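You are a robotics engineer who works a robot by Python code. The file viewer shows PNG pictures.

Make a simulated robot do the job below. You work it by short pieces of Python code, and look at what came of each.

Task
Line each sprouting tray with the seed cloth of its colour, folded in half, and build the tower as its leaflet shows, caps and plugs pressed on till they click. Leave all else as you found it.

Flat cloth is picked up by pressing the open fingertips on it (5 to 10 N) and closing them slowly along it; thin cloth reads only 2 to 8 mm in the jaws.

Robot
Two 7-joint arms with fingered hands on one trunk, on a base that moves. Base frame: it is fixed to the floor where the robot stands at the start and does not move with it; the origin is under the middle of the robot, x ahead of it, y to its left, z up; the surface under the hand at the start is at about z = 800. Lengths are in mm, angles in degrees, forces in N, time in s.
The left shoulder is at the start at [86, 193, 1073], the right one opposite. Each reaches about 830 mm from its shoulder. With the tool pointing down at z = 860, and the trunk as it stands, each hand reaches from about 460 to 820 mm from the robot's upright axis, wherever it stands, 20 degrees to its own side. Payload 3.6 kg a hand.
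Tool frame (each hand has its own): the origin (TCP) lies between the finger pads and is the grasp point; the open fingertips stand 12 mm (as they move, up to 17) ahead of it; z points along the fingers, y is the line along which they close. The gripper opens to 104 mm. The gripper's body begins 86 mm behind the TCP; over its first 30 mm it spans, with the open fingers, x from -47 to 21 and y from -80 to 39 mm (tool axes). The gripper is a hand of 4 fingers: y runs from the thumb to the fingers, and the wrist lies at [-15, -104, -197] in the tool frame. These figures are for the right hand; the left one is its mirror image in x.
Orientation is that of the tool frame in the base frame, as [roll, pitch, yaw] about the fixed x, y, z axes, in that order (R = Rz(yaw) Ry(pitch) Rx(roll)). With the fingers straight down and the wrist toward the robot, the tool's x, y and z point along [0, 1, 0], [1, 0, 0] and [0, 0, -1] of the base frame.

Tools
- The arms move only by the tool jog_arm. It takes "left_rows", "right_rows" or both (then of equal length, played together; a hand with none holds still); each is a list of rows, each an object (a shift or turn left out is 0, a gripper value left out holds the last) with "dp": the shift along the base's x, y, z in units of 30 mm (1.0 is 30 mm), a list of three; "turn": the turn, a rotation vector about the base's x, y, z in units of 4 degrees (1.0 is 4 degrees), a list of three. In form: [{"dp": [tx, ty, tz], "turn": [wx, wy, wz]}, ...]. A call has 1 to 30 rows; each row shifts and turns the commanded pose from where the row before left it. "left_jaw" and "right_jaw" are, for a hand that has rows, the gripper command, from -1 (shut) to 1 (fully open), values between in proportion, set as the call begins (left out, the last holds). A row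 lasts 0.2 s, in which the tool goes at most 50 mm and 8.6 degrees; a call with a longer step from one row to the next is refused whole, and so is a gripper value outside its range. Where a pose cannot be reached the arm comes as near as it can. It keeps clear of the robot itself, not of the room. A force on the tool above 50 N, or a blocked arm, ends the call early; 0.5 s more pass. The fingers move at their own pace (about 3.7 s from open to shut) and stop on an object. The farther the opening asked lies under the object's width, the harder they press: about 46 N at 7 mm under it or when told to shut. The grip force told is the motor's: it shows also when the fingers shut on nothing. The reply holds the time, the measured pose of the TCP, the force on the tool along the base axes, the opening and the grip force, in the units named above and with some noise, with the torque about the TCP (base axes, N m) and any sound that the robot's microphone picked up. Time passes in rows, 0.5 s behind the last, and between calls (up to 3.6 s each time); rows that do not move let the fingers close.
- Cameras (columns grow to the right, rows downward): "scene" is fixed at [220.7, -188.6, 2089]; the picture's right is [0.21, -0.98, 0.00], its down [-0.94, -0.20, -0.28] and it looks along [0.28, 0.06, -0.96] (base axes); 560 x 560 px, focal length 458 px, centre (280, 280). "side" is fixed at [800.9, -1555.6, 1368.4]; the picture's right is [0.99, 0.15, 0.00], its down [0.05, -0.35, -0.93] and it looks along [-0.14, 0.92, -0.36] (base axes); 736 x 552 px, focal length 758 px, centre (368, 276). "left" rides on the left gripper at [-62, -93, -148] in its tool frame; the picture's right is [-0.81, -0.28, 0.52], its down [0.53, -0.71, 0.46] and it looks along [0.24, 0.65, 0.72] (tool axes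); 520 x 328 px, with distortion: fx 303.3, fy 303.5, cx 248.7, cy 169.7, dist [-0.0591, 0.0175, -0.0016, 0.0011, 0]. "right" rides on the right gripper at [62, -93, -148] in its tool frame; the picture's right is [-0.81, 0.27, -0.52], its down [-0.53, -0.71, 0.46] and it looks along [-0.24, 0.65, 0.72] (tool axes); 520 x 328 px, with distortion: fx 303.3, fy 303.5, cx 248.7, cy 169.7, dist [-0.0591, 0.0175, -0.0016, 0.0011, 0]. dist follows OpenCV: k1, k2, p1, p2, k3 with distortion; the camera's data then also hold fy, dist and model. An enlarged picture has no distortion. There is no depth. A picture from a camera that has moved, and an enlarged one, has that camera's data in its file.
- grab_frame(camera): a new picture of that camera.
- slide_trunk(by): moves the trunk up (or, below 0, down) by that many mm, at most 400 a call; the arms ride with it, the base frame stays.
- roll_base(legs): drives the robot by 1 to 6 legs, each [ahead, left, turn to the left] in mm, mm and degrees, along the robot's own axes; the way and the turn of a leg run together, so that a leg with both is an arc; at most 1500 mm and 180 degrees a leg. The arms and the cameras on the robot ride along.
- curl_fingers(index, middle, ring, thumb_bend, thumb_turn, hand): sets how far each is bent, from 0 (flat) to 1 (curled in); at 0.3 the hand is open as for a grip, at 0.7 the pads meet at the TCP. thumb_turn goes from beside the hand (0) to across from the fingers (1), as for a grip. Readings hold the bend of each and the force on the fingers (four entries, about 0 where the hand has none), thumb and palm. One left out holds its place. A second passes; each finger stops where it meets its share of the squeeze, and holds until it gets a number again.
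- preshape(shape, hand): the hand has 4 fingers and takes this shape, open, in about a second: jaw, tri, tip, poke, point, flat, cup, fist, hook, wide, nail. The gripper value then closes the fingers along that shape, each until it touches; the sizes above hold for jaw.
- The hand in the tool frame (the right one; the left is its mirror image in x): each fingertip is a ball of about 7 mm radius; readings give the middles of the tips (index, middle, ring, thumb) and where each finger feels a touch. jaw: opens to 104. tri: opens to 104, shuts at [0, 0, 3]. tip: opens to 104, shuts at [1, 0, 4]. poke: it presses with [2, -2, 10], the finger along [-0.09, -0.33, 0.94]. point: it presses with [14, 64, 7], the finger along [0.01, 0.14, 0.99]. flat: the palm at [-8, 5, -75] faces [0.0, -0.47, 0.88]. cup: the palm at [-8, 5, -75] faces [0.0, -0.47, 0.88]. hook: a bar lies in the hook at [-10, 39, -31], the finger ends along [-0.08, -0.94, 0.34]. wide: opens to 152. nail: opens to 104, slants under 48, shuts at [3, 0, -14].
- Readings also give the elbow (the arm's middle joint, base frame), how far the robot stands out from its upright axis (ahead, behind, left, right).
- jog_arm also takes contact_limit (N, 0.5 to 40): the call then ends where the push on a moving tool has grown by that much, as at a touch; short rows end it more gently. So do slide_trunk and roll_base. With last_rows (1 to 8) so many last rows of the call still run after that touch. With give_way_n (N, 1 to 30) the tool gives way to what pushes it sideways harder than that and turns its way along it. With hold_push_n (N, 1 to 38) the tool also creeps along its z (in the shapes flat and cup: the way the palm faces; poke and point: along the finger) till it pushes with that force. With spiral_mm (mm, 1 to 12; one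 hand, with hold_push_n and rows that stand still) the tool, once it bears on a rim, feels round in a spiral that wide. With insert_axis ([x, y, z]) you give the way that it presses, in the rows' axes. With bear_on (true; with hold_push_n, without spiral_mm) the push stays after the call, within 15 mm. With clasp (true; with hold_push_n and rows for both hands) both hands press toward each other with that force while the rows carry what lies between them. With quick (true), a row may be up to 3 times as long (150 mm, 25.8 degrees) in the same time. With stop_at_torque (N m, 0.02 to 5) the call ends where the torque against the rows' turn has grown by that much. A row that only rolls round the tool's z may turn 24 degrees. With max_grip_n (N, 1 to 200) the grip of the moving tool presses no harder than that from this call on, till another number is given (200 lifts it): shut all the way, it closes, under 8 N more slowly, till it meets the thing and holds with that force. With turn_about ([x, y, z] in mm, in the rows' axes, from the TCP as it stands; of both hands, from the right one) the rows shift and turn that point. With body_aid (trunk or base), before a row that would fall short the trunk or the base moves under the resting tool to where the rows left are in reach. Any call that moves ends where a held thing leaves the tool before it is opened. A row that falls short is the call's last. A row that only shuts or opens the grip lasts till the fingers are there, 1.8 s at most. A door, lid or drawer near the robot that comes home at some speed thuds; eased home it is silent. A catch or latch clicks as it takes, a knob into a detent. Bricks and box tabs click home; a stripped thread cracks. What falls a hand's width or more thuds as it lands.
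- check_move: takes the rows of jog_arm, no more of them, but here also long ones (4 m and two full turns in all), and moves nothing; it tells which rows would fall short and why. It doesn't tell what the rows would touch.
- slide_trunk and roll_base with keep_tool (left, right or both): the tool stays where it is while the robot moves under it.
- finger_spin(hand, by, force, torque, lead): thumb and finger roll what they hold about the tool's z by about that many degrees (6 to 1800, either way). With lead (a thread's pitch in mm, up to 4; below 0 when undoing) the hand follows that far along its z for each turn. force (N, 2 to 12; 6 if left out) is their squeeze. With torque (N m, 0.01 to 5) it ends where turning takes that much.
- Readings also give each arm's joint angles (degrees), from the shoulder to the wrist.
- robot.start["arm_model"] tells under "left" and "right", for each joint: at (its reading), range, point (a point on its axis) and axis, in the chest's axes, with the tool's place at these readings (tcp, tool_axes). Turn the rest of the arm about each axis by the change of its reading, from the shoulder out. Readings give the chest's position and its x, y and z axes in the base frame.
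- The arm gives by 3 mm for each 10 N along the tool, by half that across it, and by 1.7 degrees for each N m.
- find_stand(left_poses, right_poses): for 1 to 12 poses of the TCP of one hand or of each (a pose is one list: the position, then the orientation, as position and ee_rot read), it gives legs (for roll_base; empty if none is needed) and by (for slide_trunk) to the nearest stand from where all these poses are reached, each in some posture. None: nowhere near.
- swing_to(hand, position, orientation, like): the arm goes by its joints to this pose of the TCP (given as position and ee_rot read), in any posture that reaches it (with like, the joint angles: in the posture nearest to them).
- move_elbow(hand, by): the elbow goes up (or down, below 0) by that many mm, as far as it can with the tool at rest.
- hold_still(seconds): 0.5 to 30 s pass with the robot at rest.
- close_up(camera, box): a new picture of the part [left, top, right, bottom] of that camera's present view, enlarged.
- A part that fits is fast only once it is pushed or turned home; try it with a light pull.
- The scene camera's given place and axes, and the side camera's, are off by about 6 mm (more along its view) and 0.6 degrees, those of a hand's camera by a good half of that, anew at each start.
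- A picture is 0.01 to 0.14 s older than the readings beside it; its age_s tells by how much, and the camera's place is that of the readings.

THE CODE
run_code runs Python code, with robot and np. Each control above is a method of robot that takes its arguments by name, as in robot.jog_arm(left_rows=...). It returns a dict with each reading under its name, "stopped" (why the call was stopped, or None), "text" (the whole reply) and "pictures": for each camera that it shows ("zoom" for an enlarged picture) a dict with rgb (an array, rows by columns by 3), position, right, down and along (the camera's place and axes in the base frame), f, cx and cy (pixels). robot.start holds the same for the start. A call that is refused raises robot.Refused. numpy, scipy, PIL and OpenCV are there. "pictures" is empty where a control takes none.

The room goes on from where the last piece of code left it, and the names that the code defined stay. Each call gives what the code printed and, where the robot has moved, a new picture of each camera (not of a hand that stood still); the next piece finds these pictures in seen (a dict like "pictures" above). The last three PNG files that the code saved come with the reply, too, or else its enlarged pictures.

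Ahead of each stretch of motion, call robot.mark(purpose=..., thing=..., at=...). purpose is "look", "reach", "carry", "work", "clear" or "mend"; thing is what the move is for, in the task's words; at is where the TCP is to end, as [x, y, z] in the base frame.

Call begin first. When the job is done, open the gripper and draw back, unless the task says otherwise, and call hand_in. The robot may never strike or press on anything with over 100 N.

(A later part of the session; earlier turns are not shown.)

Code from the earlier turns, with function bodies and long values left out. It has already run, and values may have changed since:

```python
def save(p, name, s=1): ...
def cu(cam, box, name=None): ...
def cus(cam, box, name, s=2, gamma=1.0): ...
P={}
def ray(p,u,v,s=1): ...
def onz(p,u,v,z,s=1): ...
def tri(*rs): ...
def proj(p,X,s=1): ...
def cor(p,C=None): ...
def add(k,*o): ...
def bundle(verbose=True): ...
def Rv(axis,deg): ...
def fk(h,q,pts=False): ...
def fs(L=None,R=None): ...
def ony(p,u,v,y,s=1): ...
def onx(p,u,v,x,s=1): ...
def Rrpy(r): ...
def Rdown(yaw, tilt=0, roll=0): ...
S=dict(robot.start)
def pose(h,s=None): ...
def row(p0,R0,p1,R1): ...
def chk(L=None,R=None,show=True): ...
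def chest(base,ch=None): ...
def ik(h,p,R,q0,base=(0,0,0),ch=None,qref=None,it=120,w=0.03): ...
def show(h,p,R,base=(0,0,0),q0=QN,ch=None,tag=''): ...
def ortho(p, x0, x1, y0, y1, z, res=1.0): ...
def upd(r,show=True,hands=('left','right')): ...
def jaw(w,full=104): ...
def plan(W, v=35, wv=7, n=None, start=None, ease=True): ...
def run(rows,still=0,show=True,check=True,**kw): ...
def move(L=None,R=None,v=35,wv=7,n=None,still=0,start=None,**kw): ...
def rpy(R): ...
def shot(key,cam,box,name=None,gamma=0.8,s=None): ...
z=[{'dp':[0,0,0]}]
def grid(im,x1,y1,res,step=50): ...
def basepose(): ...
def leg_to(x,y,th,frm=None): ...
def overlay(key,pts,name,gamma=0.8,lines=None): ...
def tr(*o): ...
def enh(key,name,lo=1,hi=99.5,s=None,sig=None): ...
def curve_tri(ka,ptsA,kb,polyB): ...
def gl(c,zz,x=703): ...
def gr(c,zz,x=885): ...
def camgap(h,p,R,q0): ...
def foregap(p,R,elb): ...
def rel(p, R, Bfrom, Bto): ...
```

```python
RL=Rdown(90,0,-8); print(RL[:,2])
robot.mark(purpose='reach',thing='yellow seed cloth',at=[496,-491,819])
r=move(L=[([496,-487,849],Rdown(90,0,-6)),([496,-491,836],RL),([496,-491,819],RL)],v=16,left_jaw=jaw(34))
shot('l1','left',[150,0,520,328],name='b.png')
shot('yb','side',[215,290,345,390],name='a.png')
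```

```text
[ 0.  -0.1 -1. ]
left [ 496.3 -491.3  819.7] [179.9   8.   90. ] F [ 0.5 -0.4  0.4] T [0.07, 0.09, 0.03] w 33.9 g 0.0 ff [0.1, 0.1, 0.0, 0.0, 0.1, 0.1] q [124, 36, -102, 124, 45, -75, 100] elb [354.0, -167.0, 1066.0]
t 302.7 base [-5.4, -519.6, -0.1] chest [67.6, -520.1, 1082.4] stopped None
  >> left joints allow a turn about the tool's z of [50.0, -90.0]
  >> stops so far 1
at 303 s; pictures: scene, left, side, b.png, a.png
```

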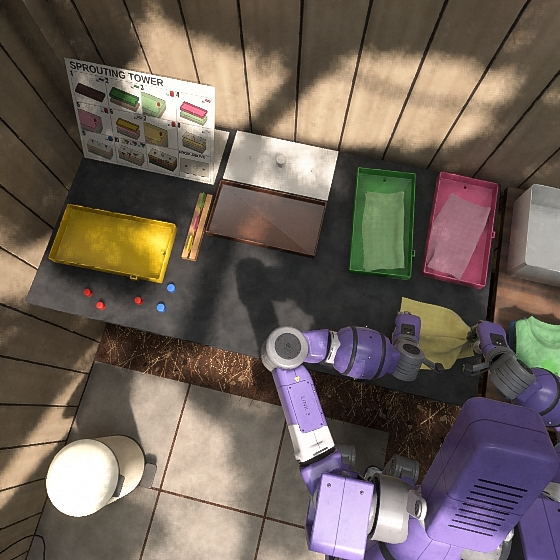

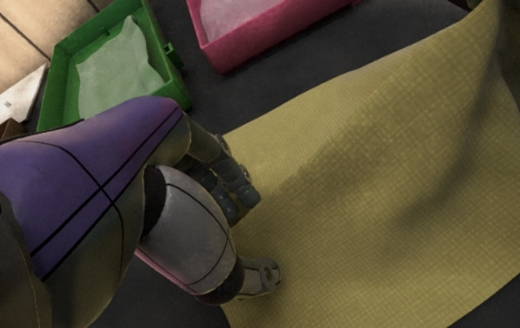

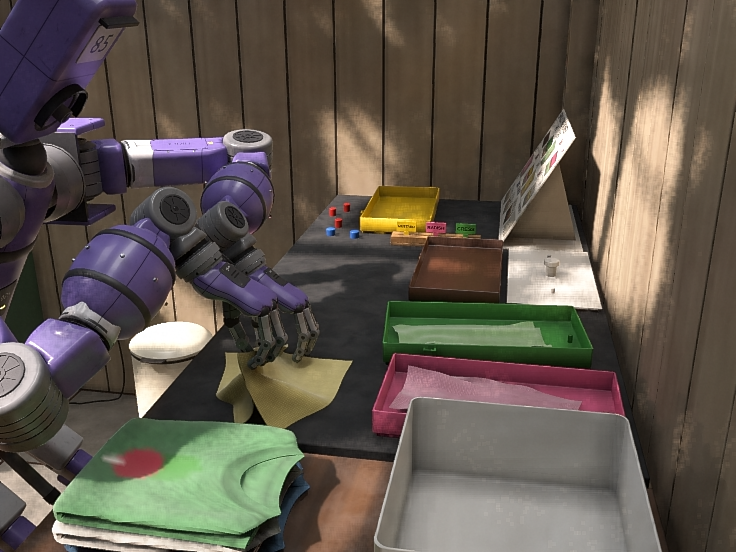

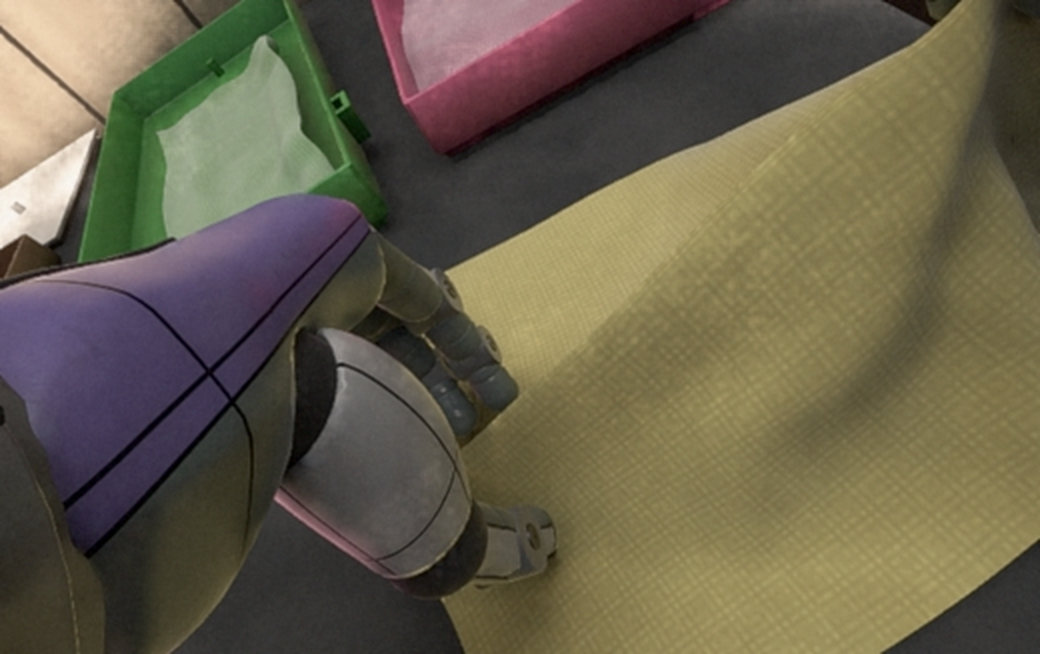

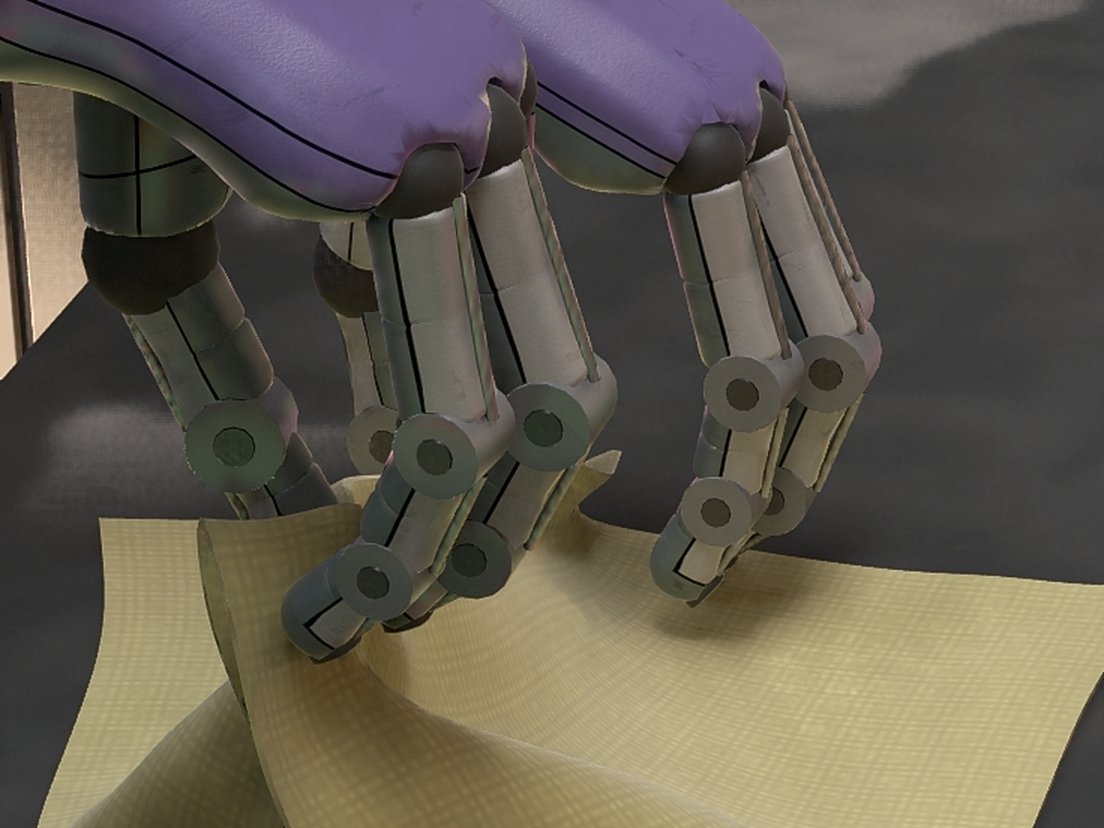

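```python
robot.mark(purpose='work',thing='yellow seed cloth',at=[496,-491,817])
r=upd(robot.jog_arm(left_rows=[{'dp':[0,0,-2.5/30]}]+z*8,left_jaw=-1,max_grip_n=10))
shot('l1','left',[200,90,420,328],name='b.png')
shot('yb','side',[215,290,345,390],name='a.png')
shot('r1','right',[0,0,300,328],name='c.png')
print(S['left_fingertips'],S.get('left_touch'))
```

```text
left [ 496.3 -491.2  816.7] [179.9   8.   90. ] F [ 0.3 -0.7  0.6] T [0.06, 0.07, 0.02] w 0.0 g 9.8 ff [0.0, 0.0, 0.0, 0.1, 0.0, 0.0] q [124, 36, -102, 124, 44, -75, 100] elb [354.0, -167.0, 1064.0]
right [ 496.4 -639.8  891.7] [179.9  -0.1  90.1] F [-0.5  0.5 -0.1] T [-0.03, -0.05, -0.02] w 6.4 g 13.7 ff [0.0, 0.0, 0.0, 0.1, 0.1, 0.0] q [92, 40, -49, 128, 44, -106, 62] elb [308.0, -897.0, 953.0]
t 304.9 base [-5.4, -519.6, -0.1] chest [67.5, -520.1, 1082.4] stopped None
  >> left_mean force [0.36, -0.52, 0.57]
  >> right_mean force [-0.4, 0.04, 0.06]
  >> left joints allow a turn about the tool's z of [50.0, -90.0]
  >> stops so far 1
[[-6.5, 4.3, 5.0], [12.0, 3.6, 5.6], [28.5, -0.3, -1.1], [-0.2, -8.8, 4.9]] [None, [12.4, 42.8, -12.0], None, None]
at 305 s; pictures: scene, left, side, b.png, a.png, c.png
```

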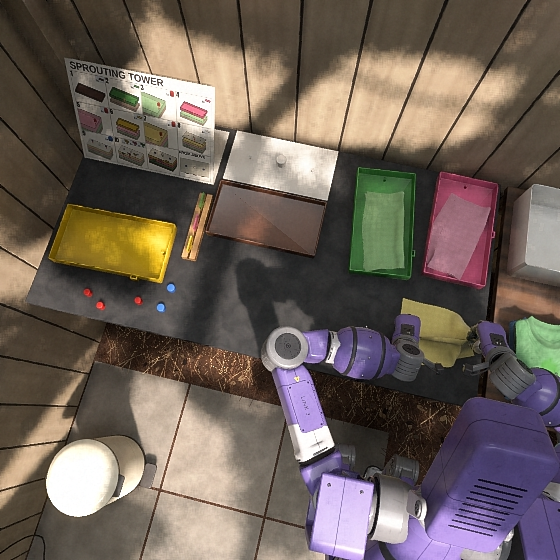

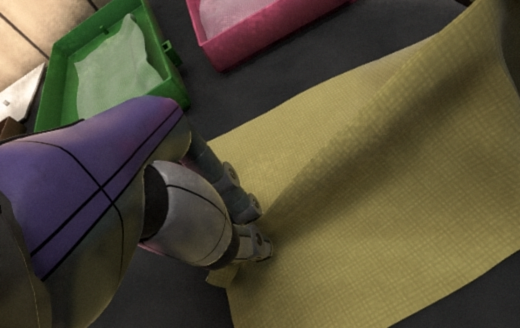

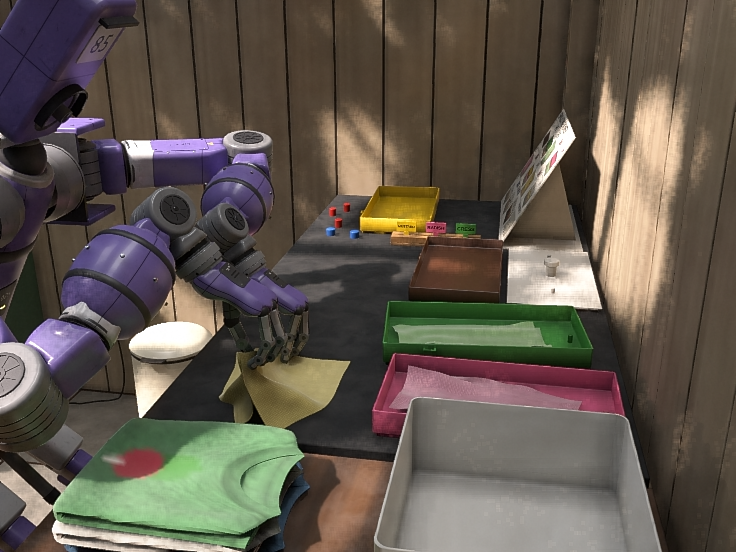

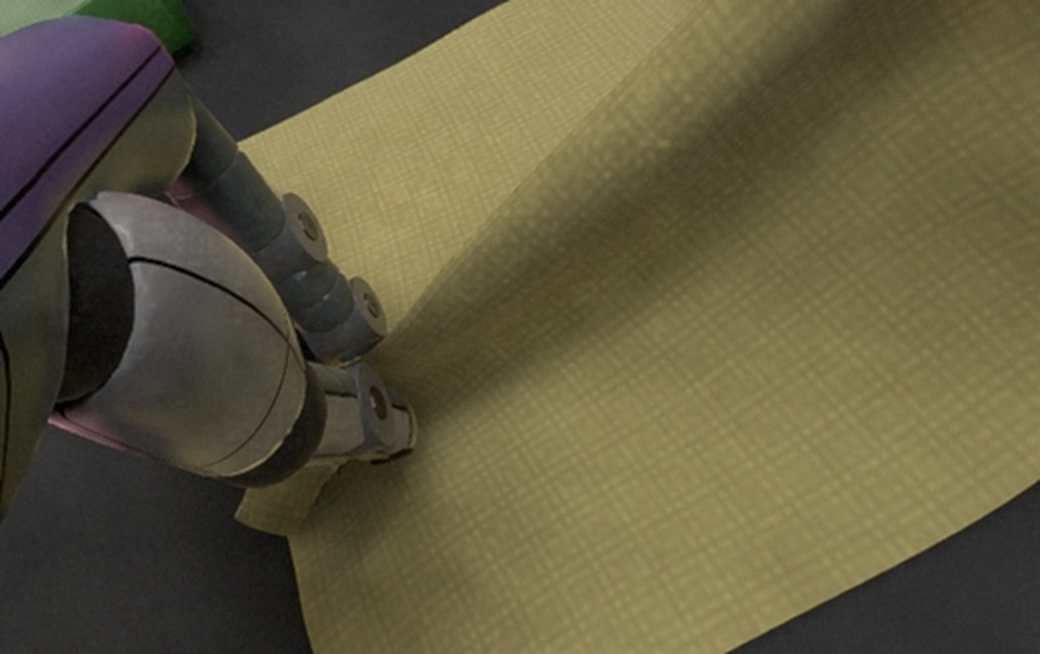

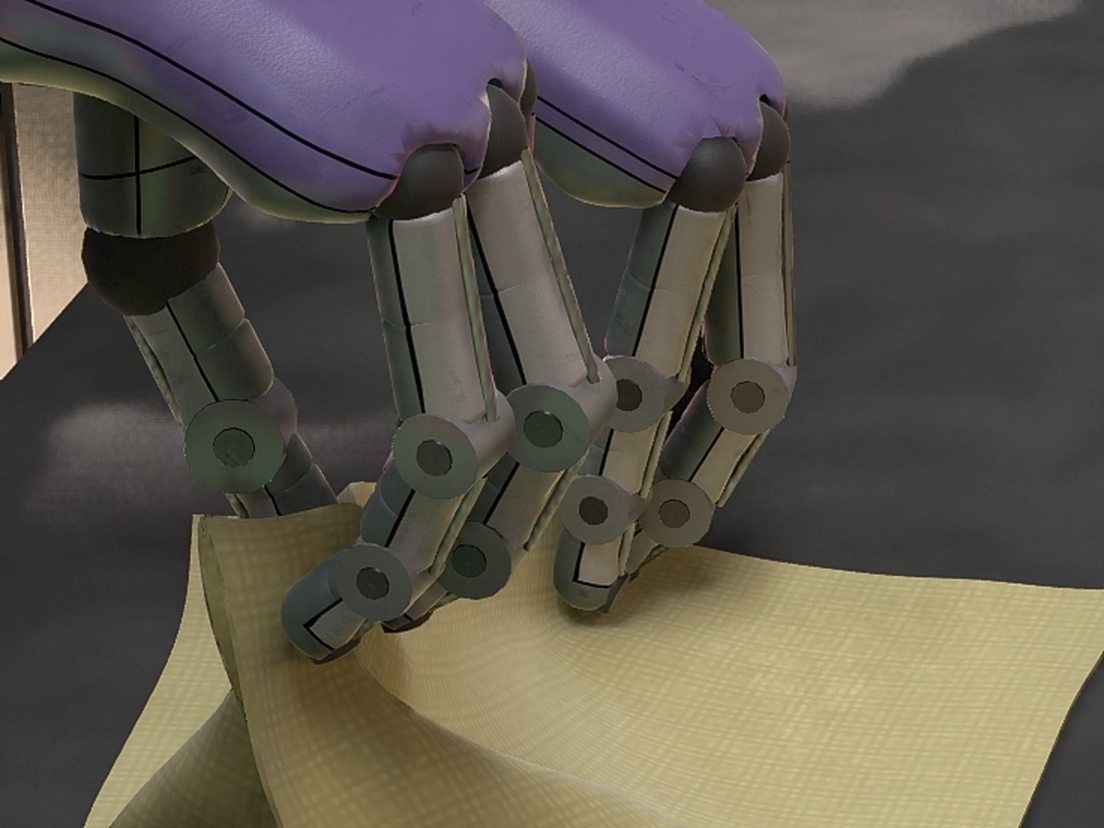

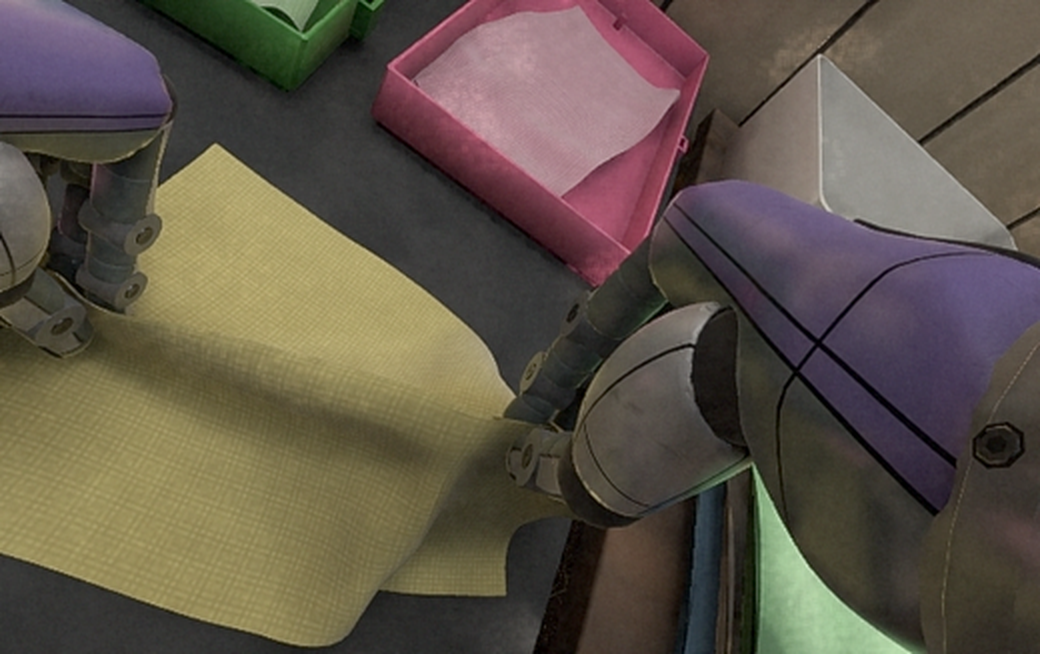

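```python
robot.mark(purpose='work',thing='yellow seed cloth (fold in half)',at=[496,-475,980])
RR=Rdown(90)
r=move(L=[([496,-480,870],RL),([496,-475,930],RL),([496,-475,980],RL)],R=[([496,-640,905],RR),([496,-640,935],RR),([496,-640,980],RR)],v=20,max_grip_n=14,still=2)
shot('yb','side',[190,220,380,400],name='a.png')
shot('l1','left',[150,0,520,328],name='b.png')
shot('r1','right',[0,0,370,328],name='c.png')
```

```text
left [ 495.7 -474.8  980.3] [-179.7    8.1   90. ] F [ 0.2 -0.6 -0.2] T [0.02, 0.02, 0.0] w 0.0 g 14.3 ff [0.0, 0.0, 0.0, 0.1, 0.0, 0.1] q [141, 40, -89, 122, 72, -82, 88] elb [331.0, -150.0, 1149.0]
right [ 495.9 -639.7  980.1] [179.9  -0.1  90. ] F [-0.6  0.7  0.2] T [-0.03, -0.06, -0.02] w 6.4 g 14.0 ff [0.0, 0.0, 0.0, 0.0, 0.0, 0.0] q [118, 44, -61, 125, 63, -103, 70] elb [325.0, -912.0, 1060.0]
t 307.7 base [-5.4, -519.6, -0.1] chest [67.2, -520.1, 1084.5] stopped None
  >> left_mean force [0.28, -0.57, -0.01]
  >> right_mean force [-0.53, 0.41, 0.3]
  >> left joints allow a turn about the tool's z of [220.0, -140.0]
  >> right joints allow a turn about the tool's z of [130.0, -220.0]
  >> stops so far 1
at 308 s; pictures: scene, right, left, side, a.png, b.png, c.png
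```

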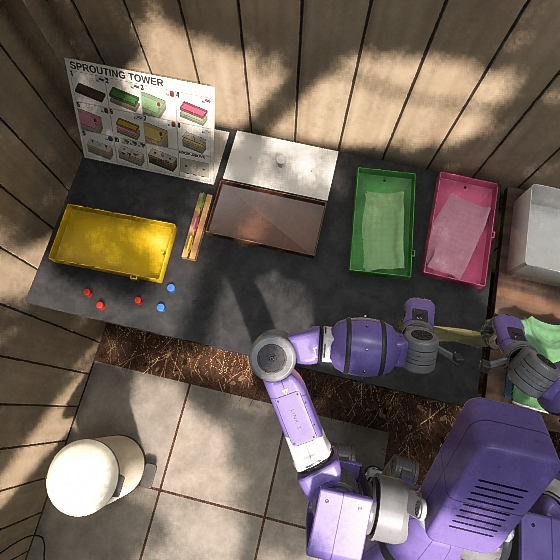

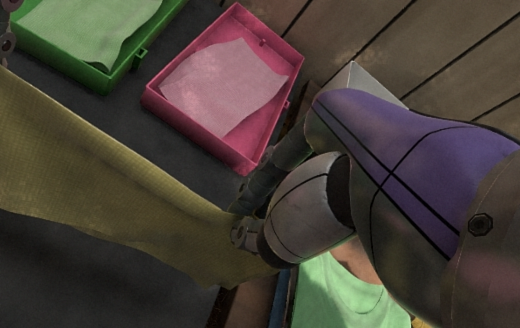

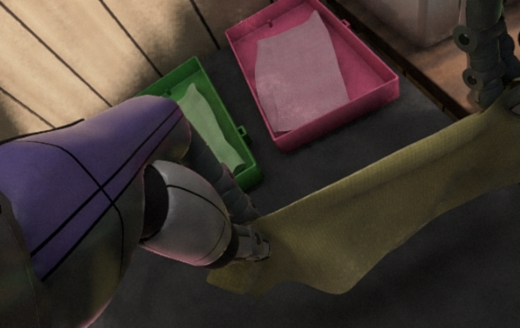

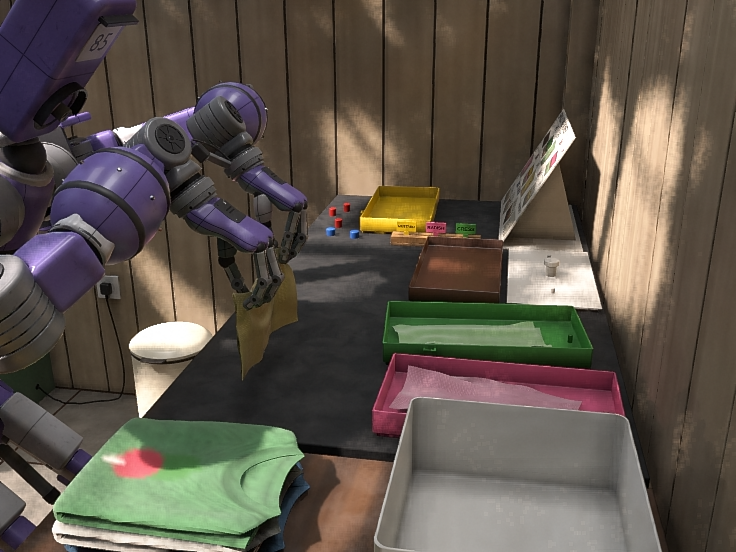

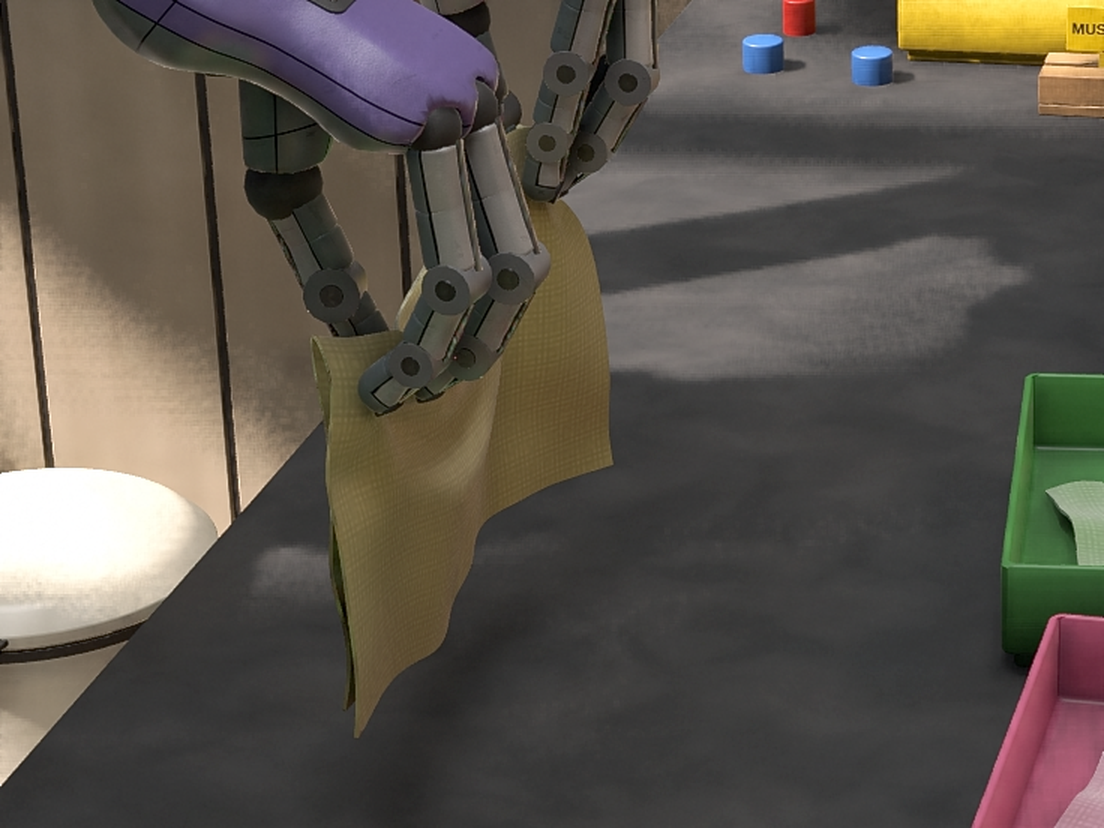

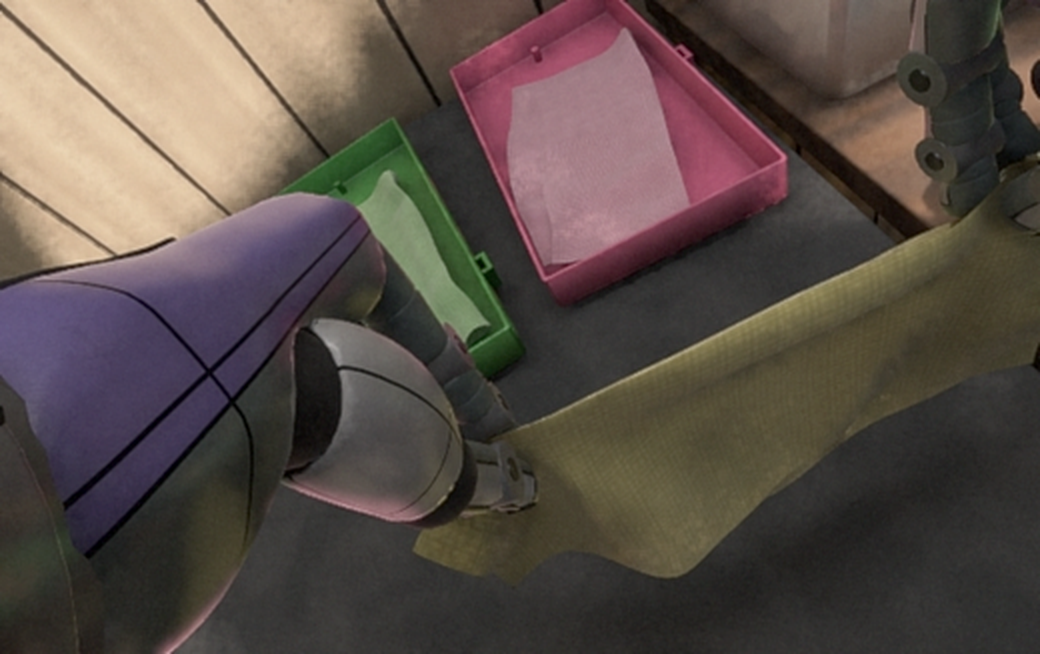

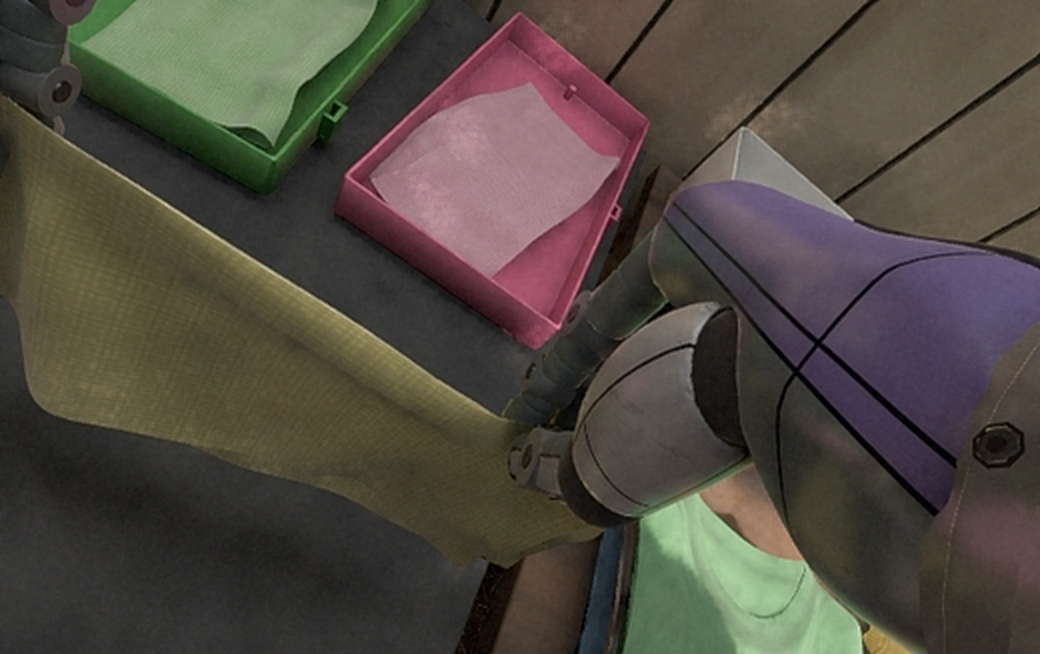

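```python
q=cor(P['yb'])
for k,(u,v,y) in dict(farR=(357,737,-672),nearR=(346,710,-672),topR=(313,338,-672),farL=(612,464,-450),mid=(480,528,-540)).items(): print(k,ony(q,u,v,y,1.5).round(1))
print(tr(('yb',357,737),('r1',458,563)),tr(('yb',346,710),('r1',458,563)),tr(('yb',313,338),('r1',603,534)))
print('near flute',tr(('l1',675,577),('r1',50,412)))
for X in (480,490,500): print('nearL',X,onx(cor(P['l1']),514,586,X,2).round(1), 'topL',onx(cor(P['l1']),414,549,X,2).round(1))
shot('sc','scene',[380,290,520,400],name='a.png')
shot('l2','left',[240,230,370,320],name='b.png',gamma=0.6)
```

```text
farR [ 489.9 -672.   867.8]
nearR [ 487.1 -672.   876.6]
topR [ 485.  -672.   995.6]
farL [ 513.  -450.   860.1]
mid [ 490.7 -540.   875.2]
(array([ 488.7, -666.6,  865. ]), array([0.6, 0.6])) (array([ 485.5, -664.2,  872.7]), array([1.2, 1.2])) (array([ 477.3, -661.5,  989.7]), array([3.8, 3.8]))
near flute (array([ 464. , -501.5,  883. ]), array([0.7, 0.7]))
nearL 480 [ 480.  -442.3  903.7] topL [ 480.  -437.   975.3]
nearL 490 [ 490.  -432.7  873. ] topL [ 490.  -426.6  954. ]
nearL 500 [ 500.  -423.   842.3] topL [ 500.  -416.3  932.7]
at 308 s; pictures: a.png, b.png
```

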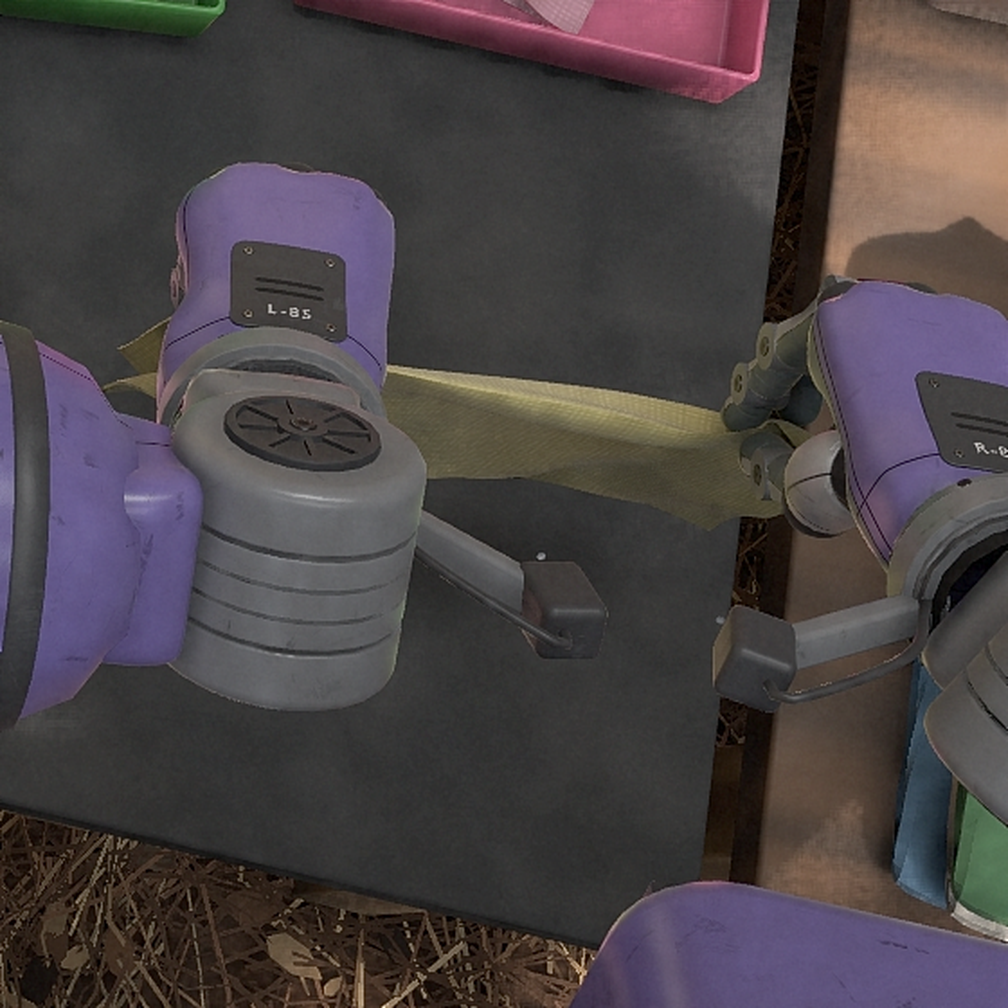

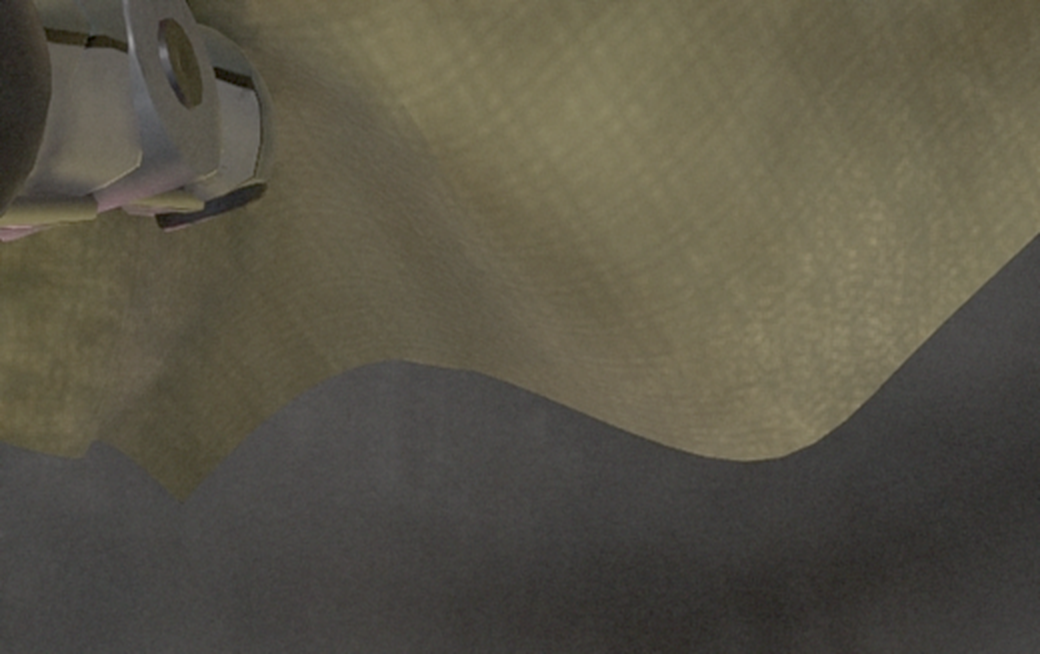

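```python
B0=basepose()
for Bt in [(100,100,20),(60,100,15),(40,100,15)]:
    print(Bt)
    ql=np.array(S['left_joint angles']); qr=np.array(S['right_joint angles'])
    for x,zz in [(470,975),(500,930),(560,890),(640,846)]:
        s=show('left',[x,480,zz],RL,Bt,q0=ql); ql=s['q']
        s=show('right',[x,315,zz],RR,Bt,q0=qr); qr=s['q']
    pl=rel([470,480,975],RL,B0,Bt); pr=rel([470,315,975],RR,B0,Bt)
    print(pl[0].round(),pr[0].round()); chk([pl],[pr])
print(S['stands out'])
```

```text
(100, 100, 20)
 left [470 480 975] q [117.  76. -63. 122.  89. -72.  30.] err 0.0 0.0 marg 22 d 342 elb [ 111.  624. 1074.]
 right [470 315 975] q [ 150.    4.  -92.  112.   84. -103.  125.] err 0.0 0.0 marg 12 d 384 elb [ 511.   52. 1207.]
 left [500 480 930] q [108.  71. -61. 119.  81. -68.  30.] err 0.0 0.0 marg 25 d 355 elb [ 134.  622. 1050.]
 right [500 315 930] q [145.   6. -97. 112.  77. -99. 124.] err 0.0 0.0 marg 16 d 386 elb [ 525.   46. 1179.]
 left [560 480 890] q [104.  60. -62. 108.  74. -66.  28.] err 0.0 0.0 marg 36 d 401 elb [ 186.  612. 1025.]
 right [560 315 890] q [136.  10. -99. 106.  66. -96. 115.] err 0.0 0.0 marg 19 d 409 elb [ 544.   28. 1133.]
 left [640 480 846] q [102.  46. -63.  88.  70. -63.  21.] err 0.0 0.0 marg 52 d 472 elb [255. 581. 997.]
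 right [640 315 846] q [125.  13. -96.  93.  54. -91. 101.] err 0.0 0.0 marg 24 d 456 elb [ 554.   13. 1074.]
[ 473. -290.  975.] [ 416. -445.  975.]
every row is in reach
left fingertips at the last pose, as now bent (base frame): [[476.0, -295.0, 971.0], [480.0, -282.0, 968.0], [482.0, -264.0, 971.0], [466.0, -287.0, 971.0]]
right fingertips at the last pose, as now bent (base frame): [[426.0, -443.0, 970.0], [426.0, -461.0, 973.0], [413.0, -474.0, 975.0], [412.0, -444.0, 974.0]]
(60, 100, 15)
 left [470 480 975] q [117.  77. -63. 118.  88. -72.  30.] err 0.0 0.0 marg 26 d 359 elb [ 110.  621. 1074.]
 right [470 315 975] q [ 146.    2.  -91.  104.   78. -101.  115.] err 0.0 0.0 marg 14 d 415 elb [ 468.   30. 1190.]
 left [500 480 930] q [107.  72. -60. 115.  81. -68.  29.] err 0.0 0.0 marg 29 d 374 elb [ 132.  619. 1052.]
 right [500 315 930] q [141.   3. -96. 103.  72. -97. 113.] err 0.0 0.0 marg 18 d 420 elb [ 480.   25. 1161.]
 left [560 480 890] q [104.  62. -61. 103.  75. -65.  26.] err 0.0 0.0 marg 41 d 421 elb [ 184.  605. 1026.]
 right [560 315 890] q [133.   6. -97.  95.  62. -93. 104.] err 0.0 0.0 marg 22 d 449 elb [ 494.   15. 1115.]
 left [640 480 846] q [102.  47. -61.  82.  70. -62.  18.] err 0.0 0.0 marg 53 d 492 elb [252. 568. 999.]
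 right [640 315 846] q [122.   6. -92.  79.  51. -87.  90.] err 0.0 0.0 marg 28 d 500 elb [ 496.   14. 1058.]
[ 489. -260.  975.] [ 446. -419.  975.]
every row is in reach
left fingertips at the last pose, as now bent (base frame): [[494.0, -264.0, 971.0], [496.0, -251.0, 968.0], [497.0, -233.0, 971.0], [482.0, -257.0, 971.0]]
right fingertips at the last pose, as now bent (base frame): [[457.0, -416.0, 970.0], [458.0, -434.0, 973.0], [446.0, -448.0, 975.0], [443.0, -418.0, 974.0]]
(40, 100, 15)
 left [470 480 975] q [118.  73. -64. 114.  86. -72.  30.] err 0.0 0.0 marg 30 d 374 elb [ 110.  620. 1072.]
 right [470 315 975] q [ 145.    3.  -91.  102.   76. -100.  111.] err 0.0 0.0 marg 15 d 423 elb [ 453.   24. 1183.]
 left [500 480 930] q [108.  69. -61. 111.  80. -69.  29.] err 0.0 0.0 marg 33 d 390 elb [ 132.  615. 1049.]
 right [500 315 930] q [140.   4. -96. 100.  70. -96. 110.] err 0.0 0.0 marg 19 d 430 elb [ 464.   20. 1154.]
 left [560 480 890] q [105.  58. -62.  98.  74. -66.  25.] err 0.0 0.0 marg 46 d 438 elb [ 182.  598. 1024.]
 right [560 315 890] q [131.   6. -95.  91.  60. -92. 101.] err 0.0 0.0 marg 23 d 461 elb [ 475.   12. 1108.]
 left [640 480 846] q [104.  43. -61.  76.  70. -62.  15.] err 0.0 0.0 marg 53 d 510 elb [251. 556. 999.]
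 right [640 315 846] q [120.   5. -90.  74.  50. -85.  86.] err 0.0 0.0 marg 28 d 514 elb [ 475.   17. 1052.]
[ 509. -265.  975.] [ 466. -424.  975.]
every row is in reach
left fingertips at the last pose, as now bent (base frame): [[513.0, -269.0, 971.0], [515.0, -256.0, 968.0], [516.0, -238.0, 971.0], [501.0, -262.0, 971.0]]
right fingertips at the last pose, as now bent (base frame): [[476.0, -421.0, 970.0], [477.0, -439.0, 973.0], [465.0, -453.0, 975.0], [462.0, -423.0, 974.0]]
[550.0, 280.0, 430.0, 460.0]
at 308 s; pictures: scene, side
```

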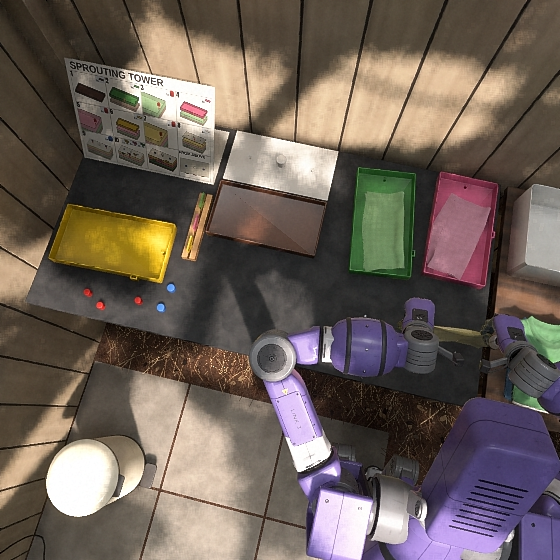

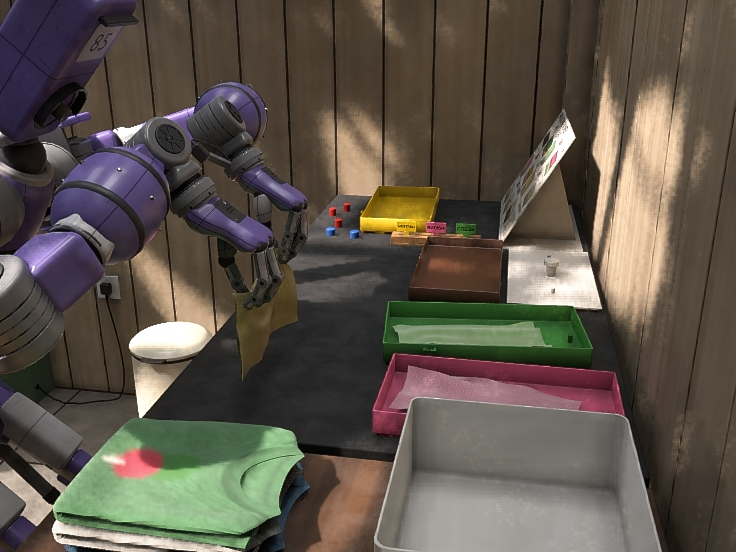

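```python
Bt=(50,80,15)
pl=rel([474,480,975],RL,B0,Bt); pr=rel([474,315,975],RR,B0,Bt)
robot.mark(purpose='carry',thing='yellow seed cloth',at=[474,480,975])
# keep the two pinches rigidly spaced on the way
l0,r0=pose('left'),pose('right'); Ls=[];Rs=[]
for t in (0.25,0.5,0.75,1):
    c=(1-t)*(l0[0]+r0[0])/2+t*(pl[0]+pr[0])/2; Rz=Rv([0,0,1],-15.1*t)
    Ls.append((c+Rz@[0,82.5,0],Rz@RL)); Rs.append((c+Rz@[0,-82.5,0],Rz@RR))
r=move(L=Ls,R=Rs,v=30)
print(S['stands out'])
if not r['stopped']:
    r=upd(robot.roll_base(legs=[leg_to(*Bt)]))
shot('yb','side',[290,110,460,250],name='a.png')
shot('l1','left',[150,0,520,328],name='b.png')
shot('r1','right',[0,0,370,328],name='c.png')
```

```text
left [ 508.5 -244.4  974.6] [-180.     8.2   75.2] F [ 0.4 -0.6 -0.2] T [0.04, 0.05, 0.0] w 0.0 g 14.0 ff [0.1, 0.0, 0.0, 0.1, 0.0, 0.1] q [138, 77, -87, 113, 91, -66, 26] elb [179.0, -30.0, 1097.0]
right [ 465.2 -403.4  975.1] [-180.     0.3   75. ] F [-0.3  0.1  0.1] T [0.03, -0.05, 0.01] w 6.4 g 13.9 ff [0.0, 0.0, 0.0, 0.1, 0.1, 0.1] q [143, -1, -89, 98, 75, -102, 111] elb [378.0, -679.0, 1174.0]
t 310.9 base [-5.4, -519.6, -0.1] chest [67.3, -520.1, 1084.1] stopped None
  >> left joints allow a turn about the tool's z of [170.0, -170.0]
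  >> right joints allow a turn about the tool's z of [70.0, -190.0]
  >> stops so far 1
[560.0, 280.0, 560.0, 260.0]
left [481.5 443.4 974.7] [-180.    8.   89.] F [ 0.4 -0.5 -0.1] T [0.03, 0.04, 0.0] w 0.0 g 13.9 ff [0.1, 0.1, 0.1, 0.1, 0.0, 0.0] q [137, 77, -87, 113, 92, -66, 25] elb [110.0, 570.0, 1097.0]
right [478.9 278.2 974.8] [179.9   0.2  89.3] F [-0.1  0.3  0.5] T [-0.01, 0.01, -0.01] w 6.4 g 14.2 ff [0.0, 0.0, 0.1, 0.0, 0.0, 0.0] q [143, -1, -89, 98, 74, -102, 111] elb [463.0, -10.0, 1174.0]
t 320.3 base [52.7, 50.6, 13.9] chest [122.2, 67.3, 1084.1] stopped stopped in leg 1: the robot was blocked (the scanner: something stands in the base's way); the commanded pose is now the measured one
  >> stops so far 2
  >> stopped in leg 1 the robot was blocked (the scanner: something stands in the base's way); the commanded pose is now the measured one
at 320 s; pictures: scene, right, left, side, a.png, b.png, c.png
```

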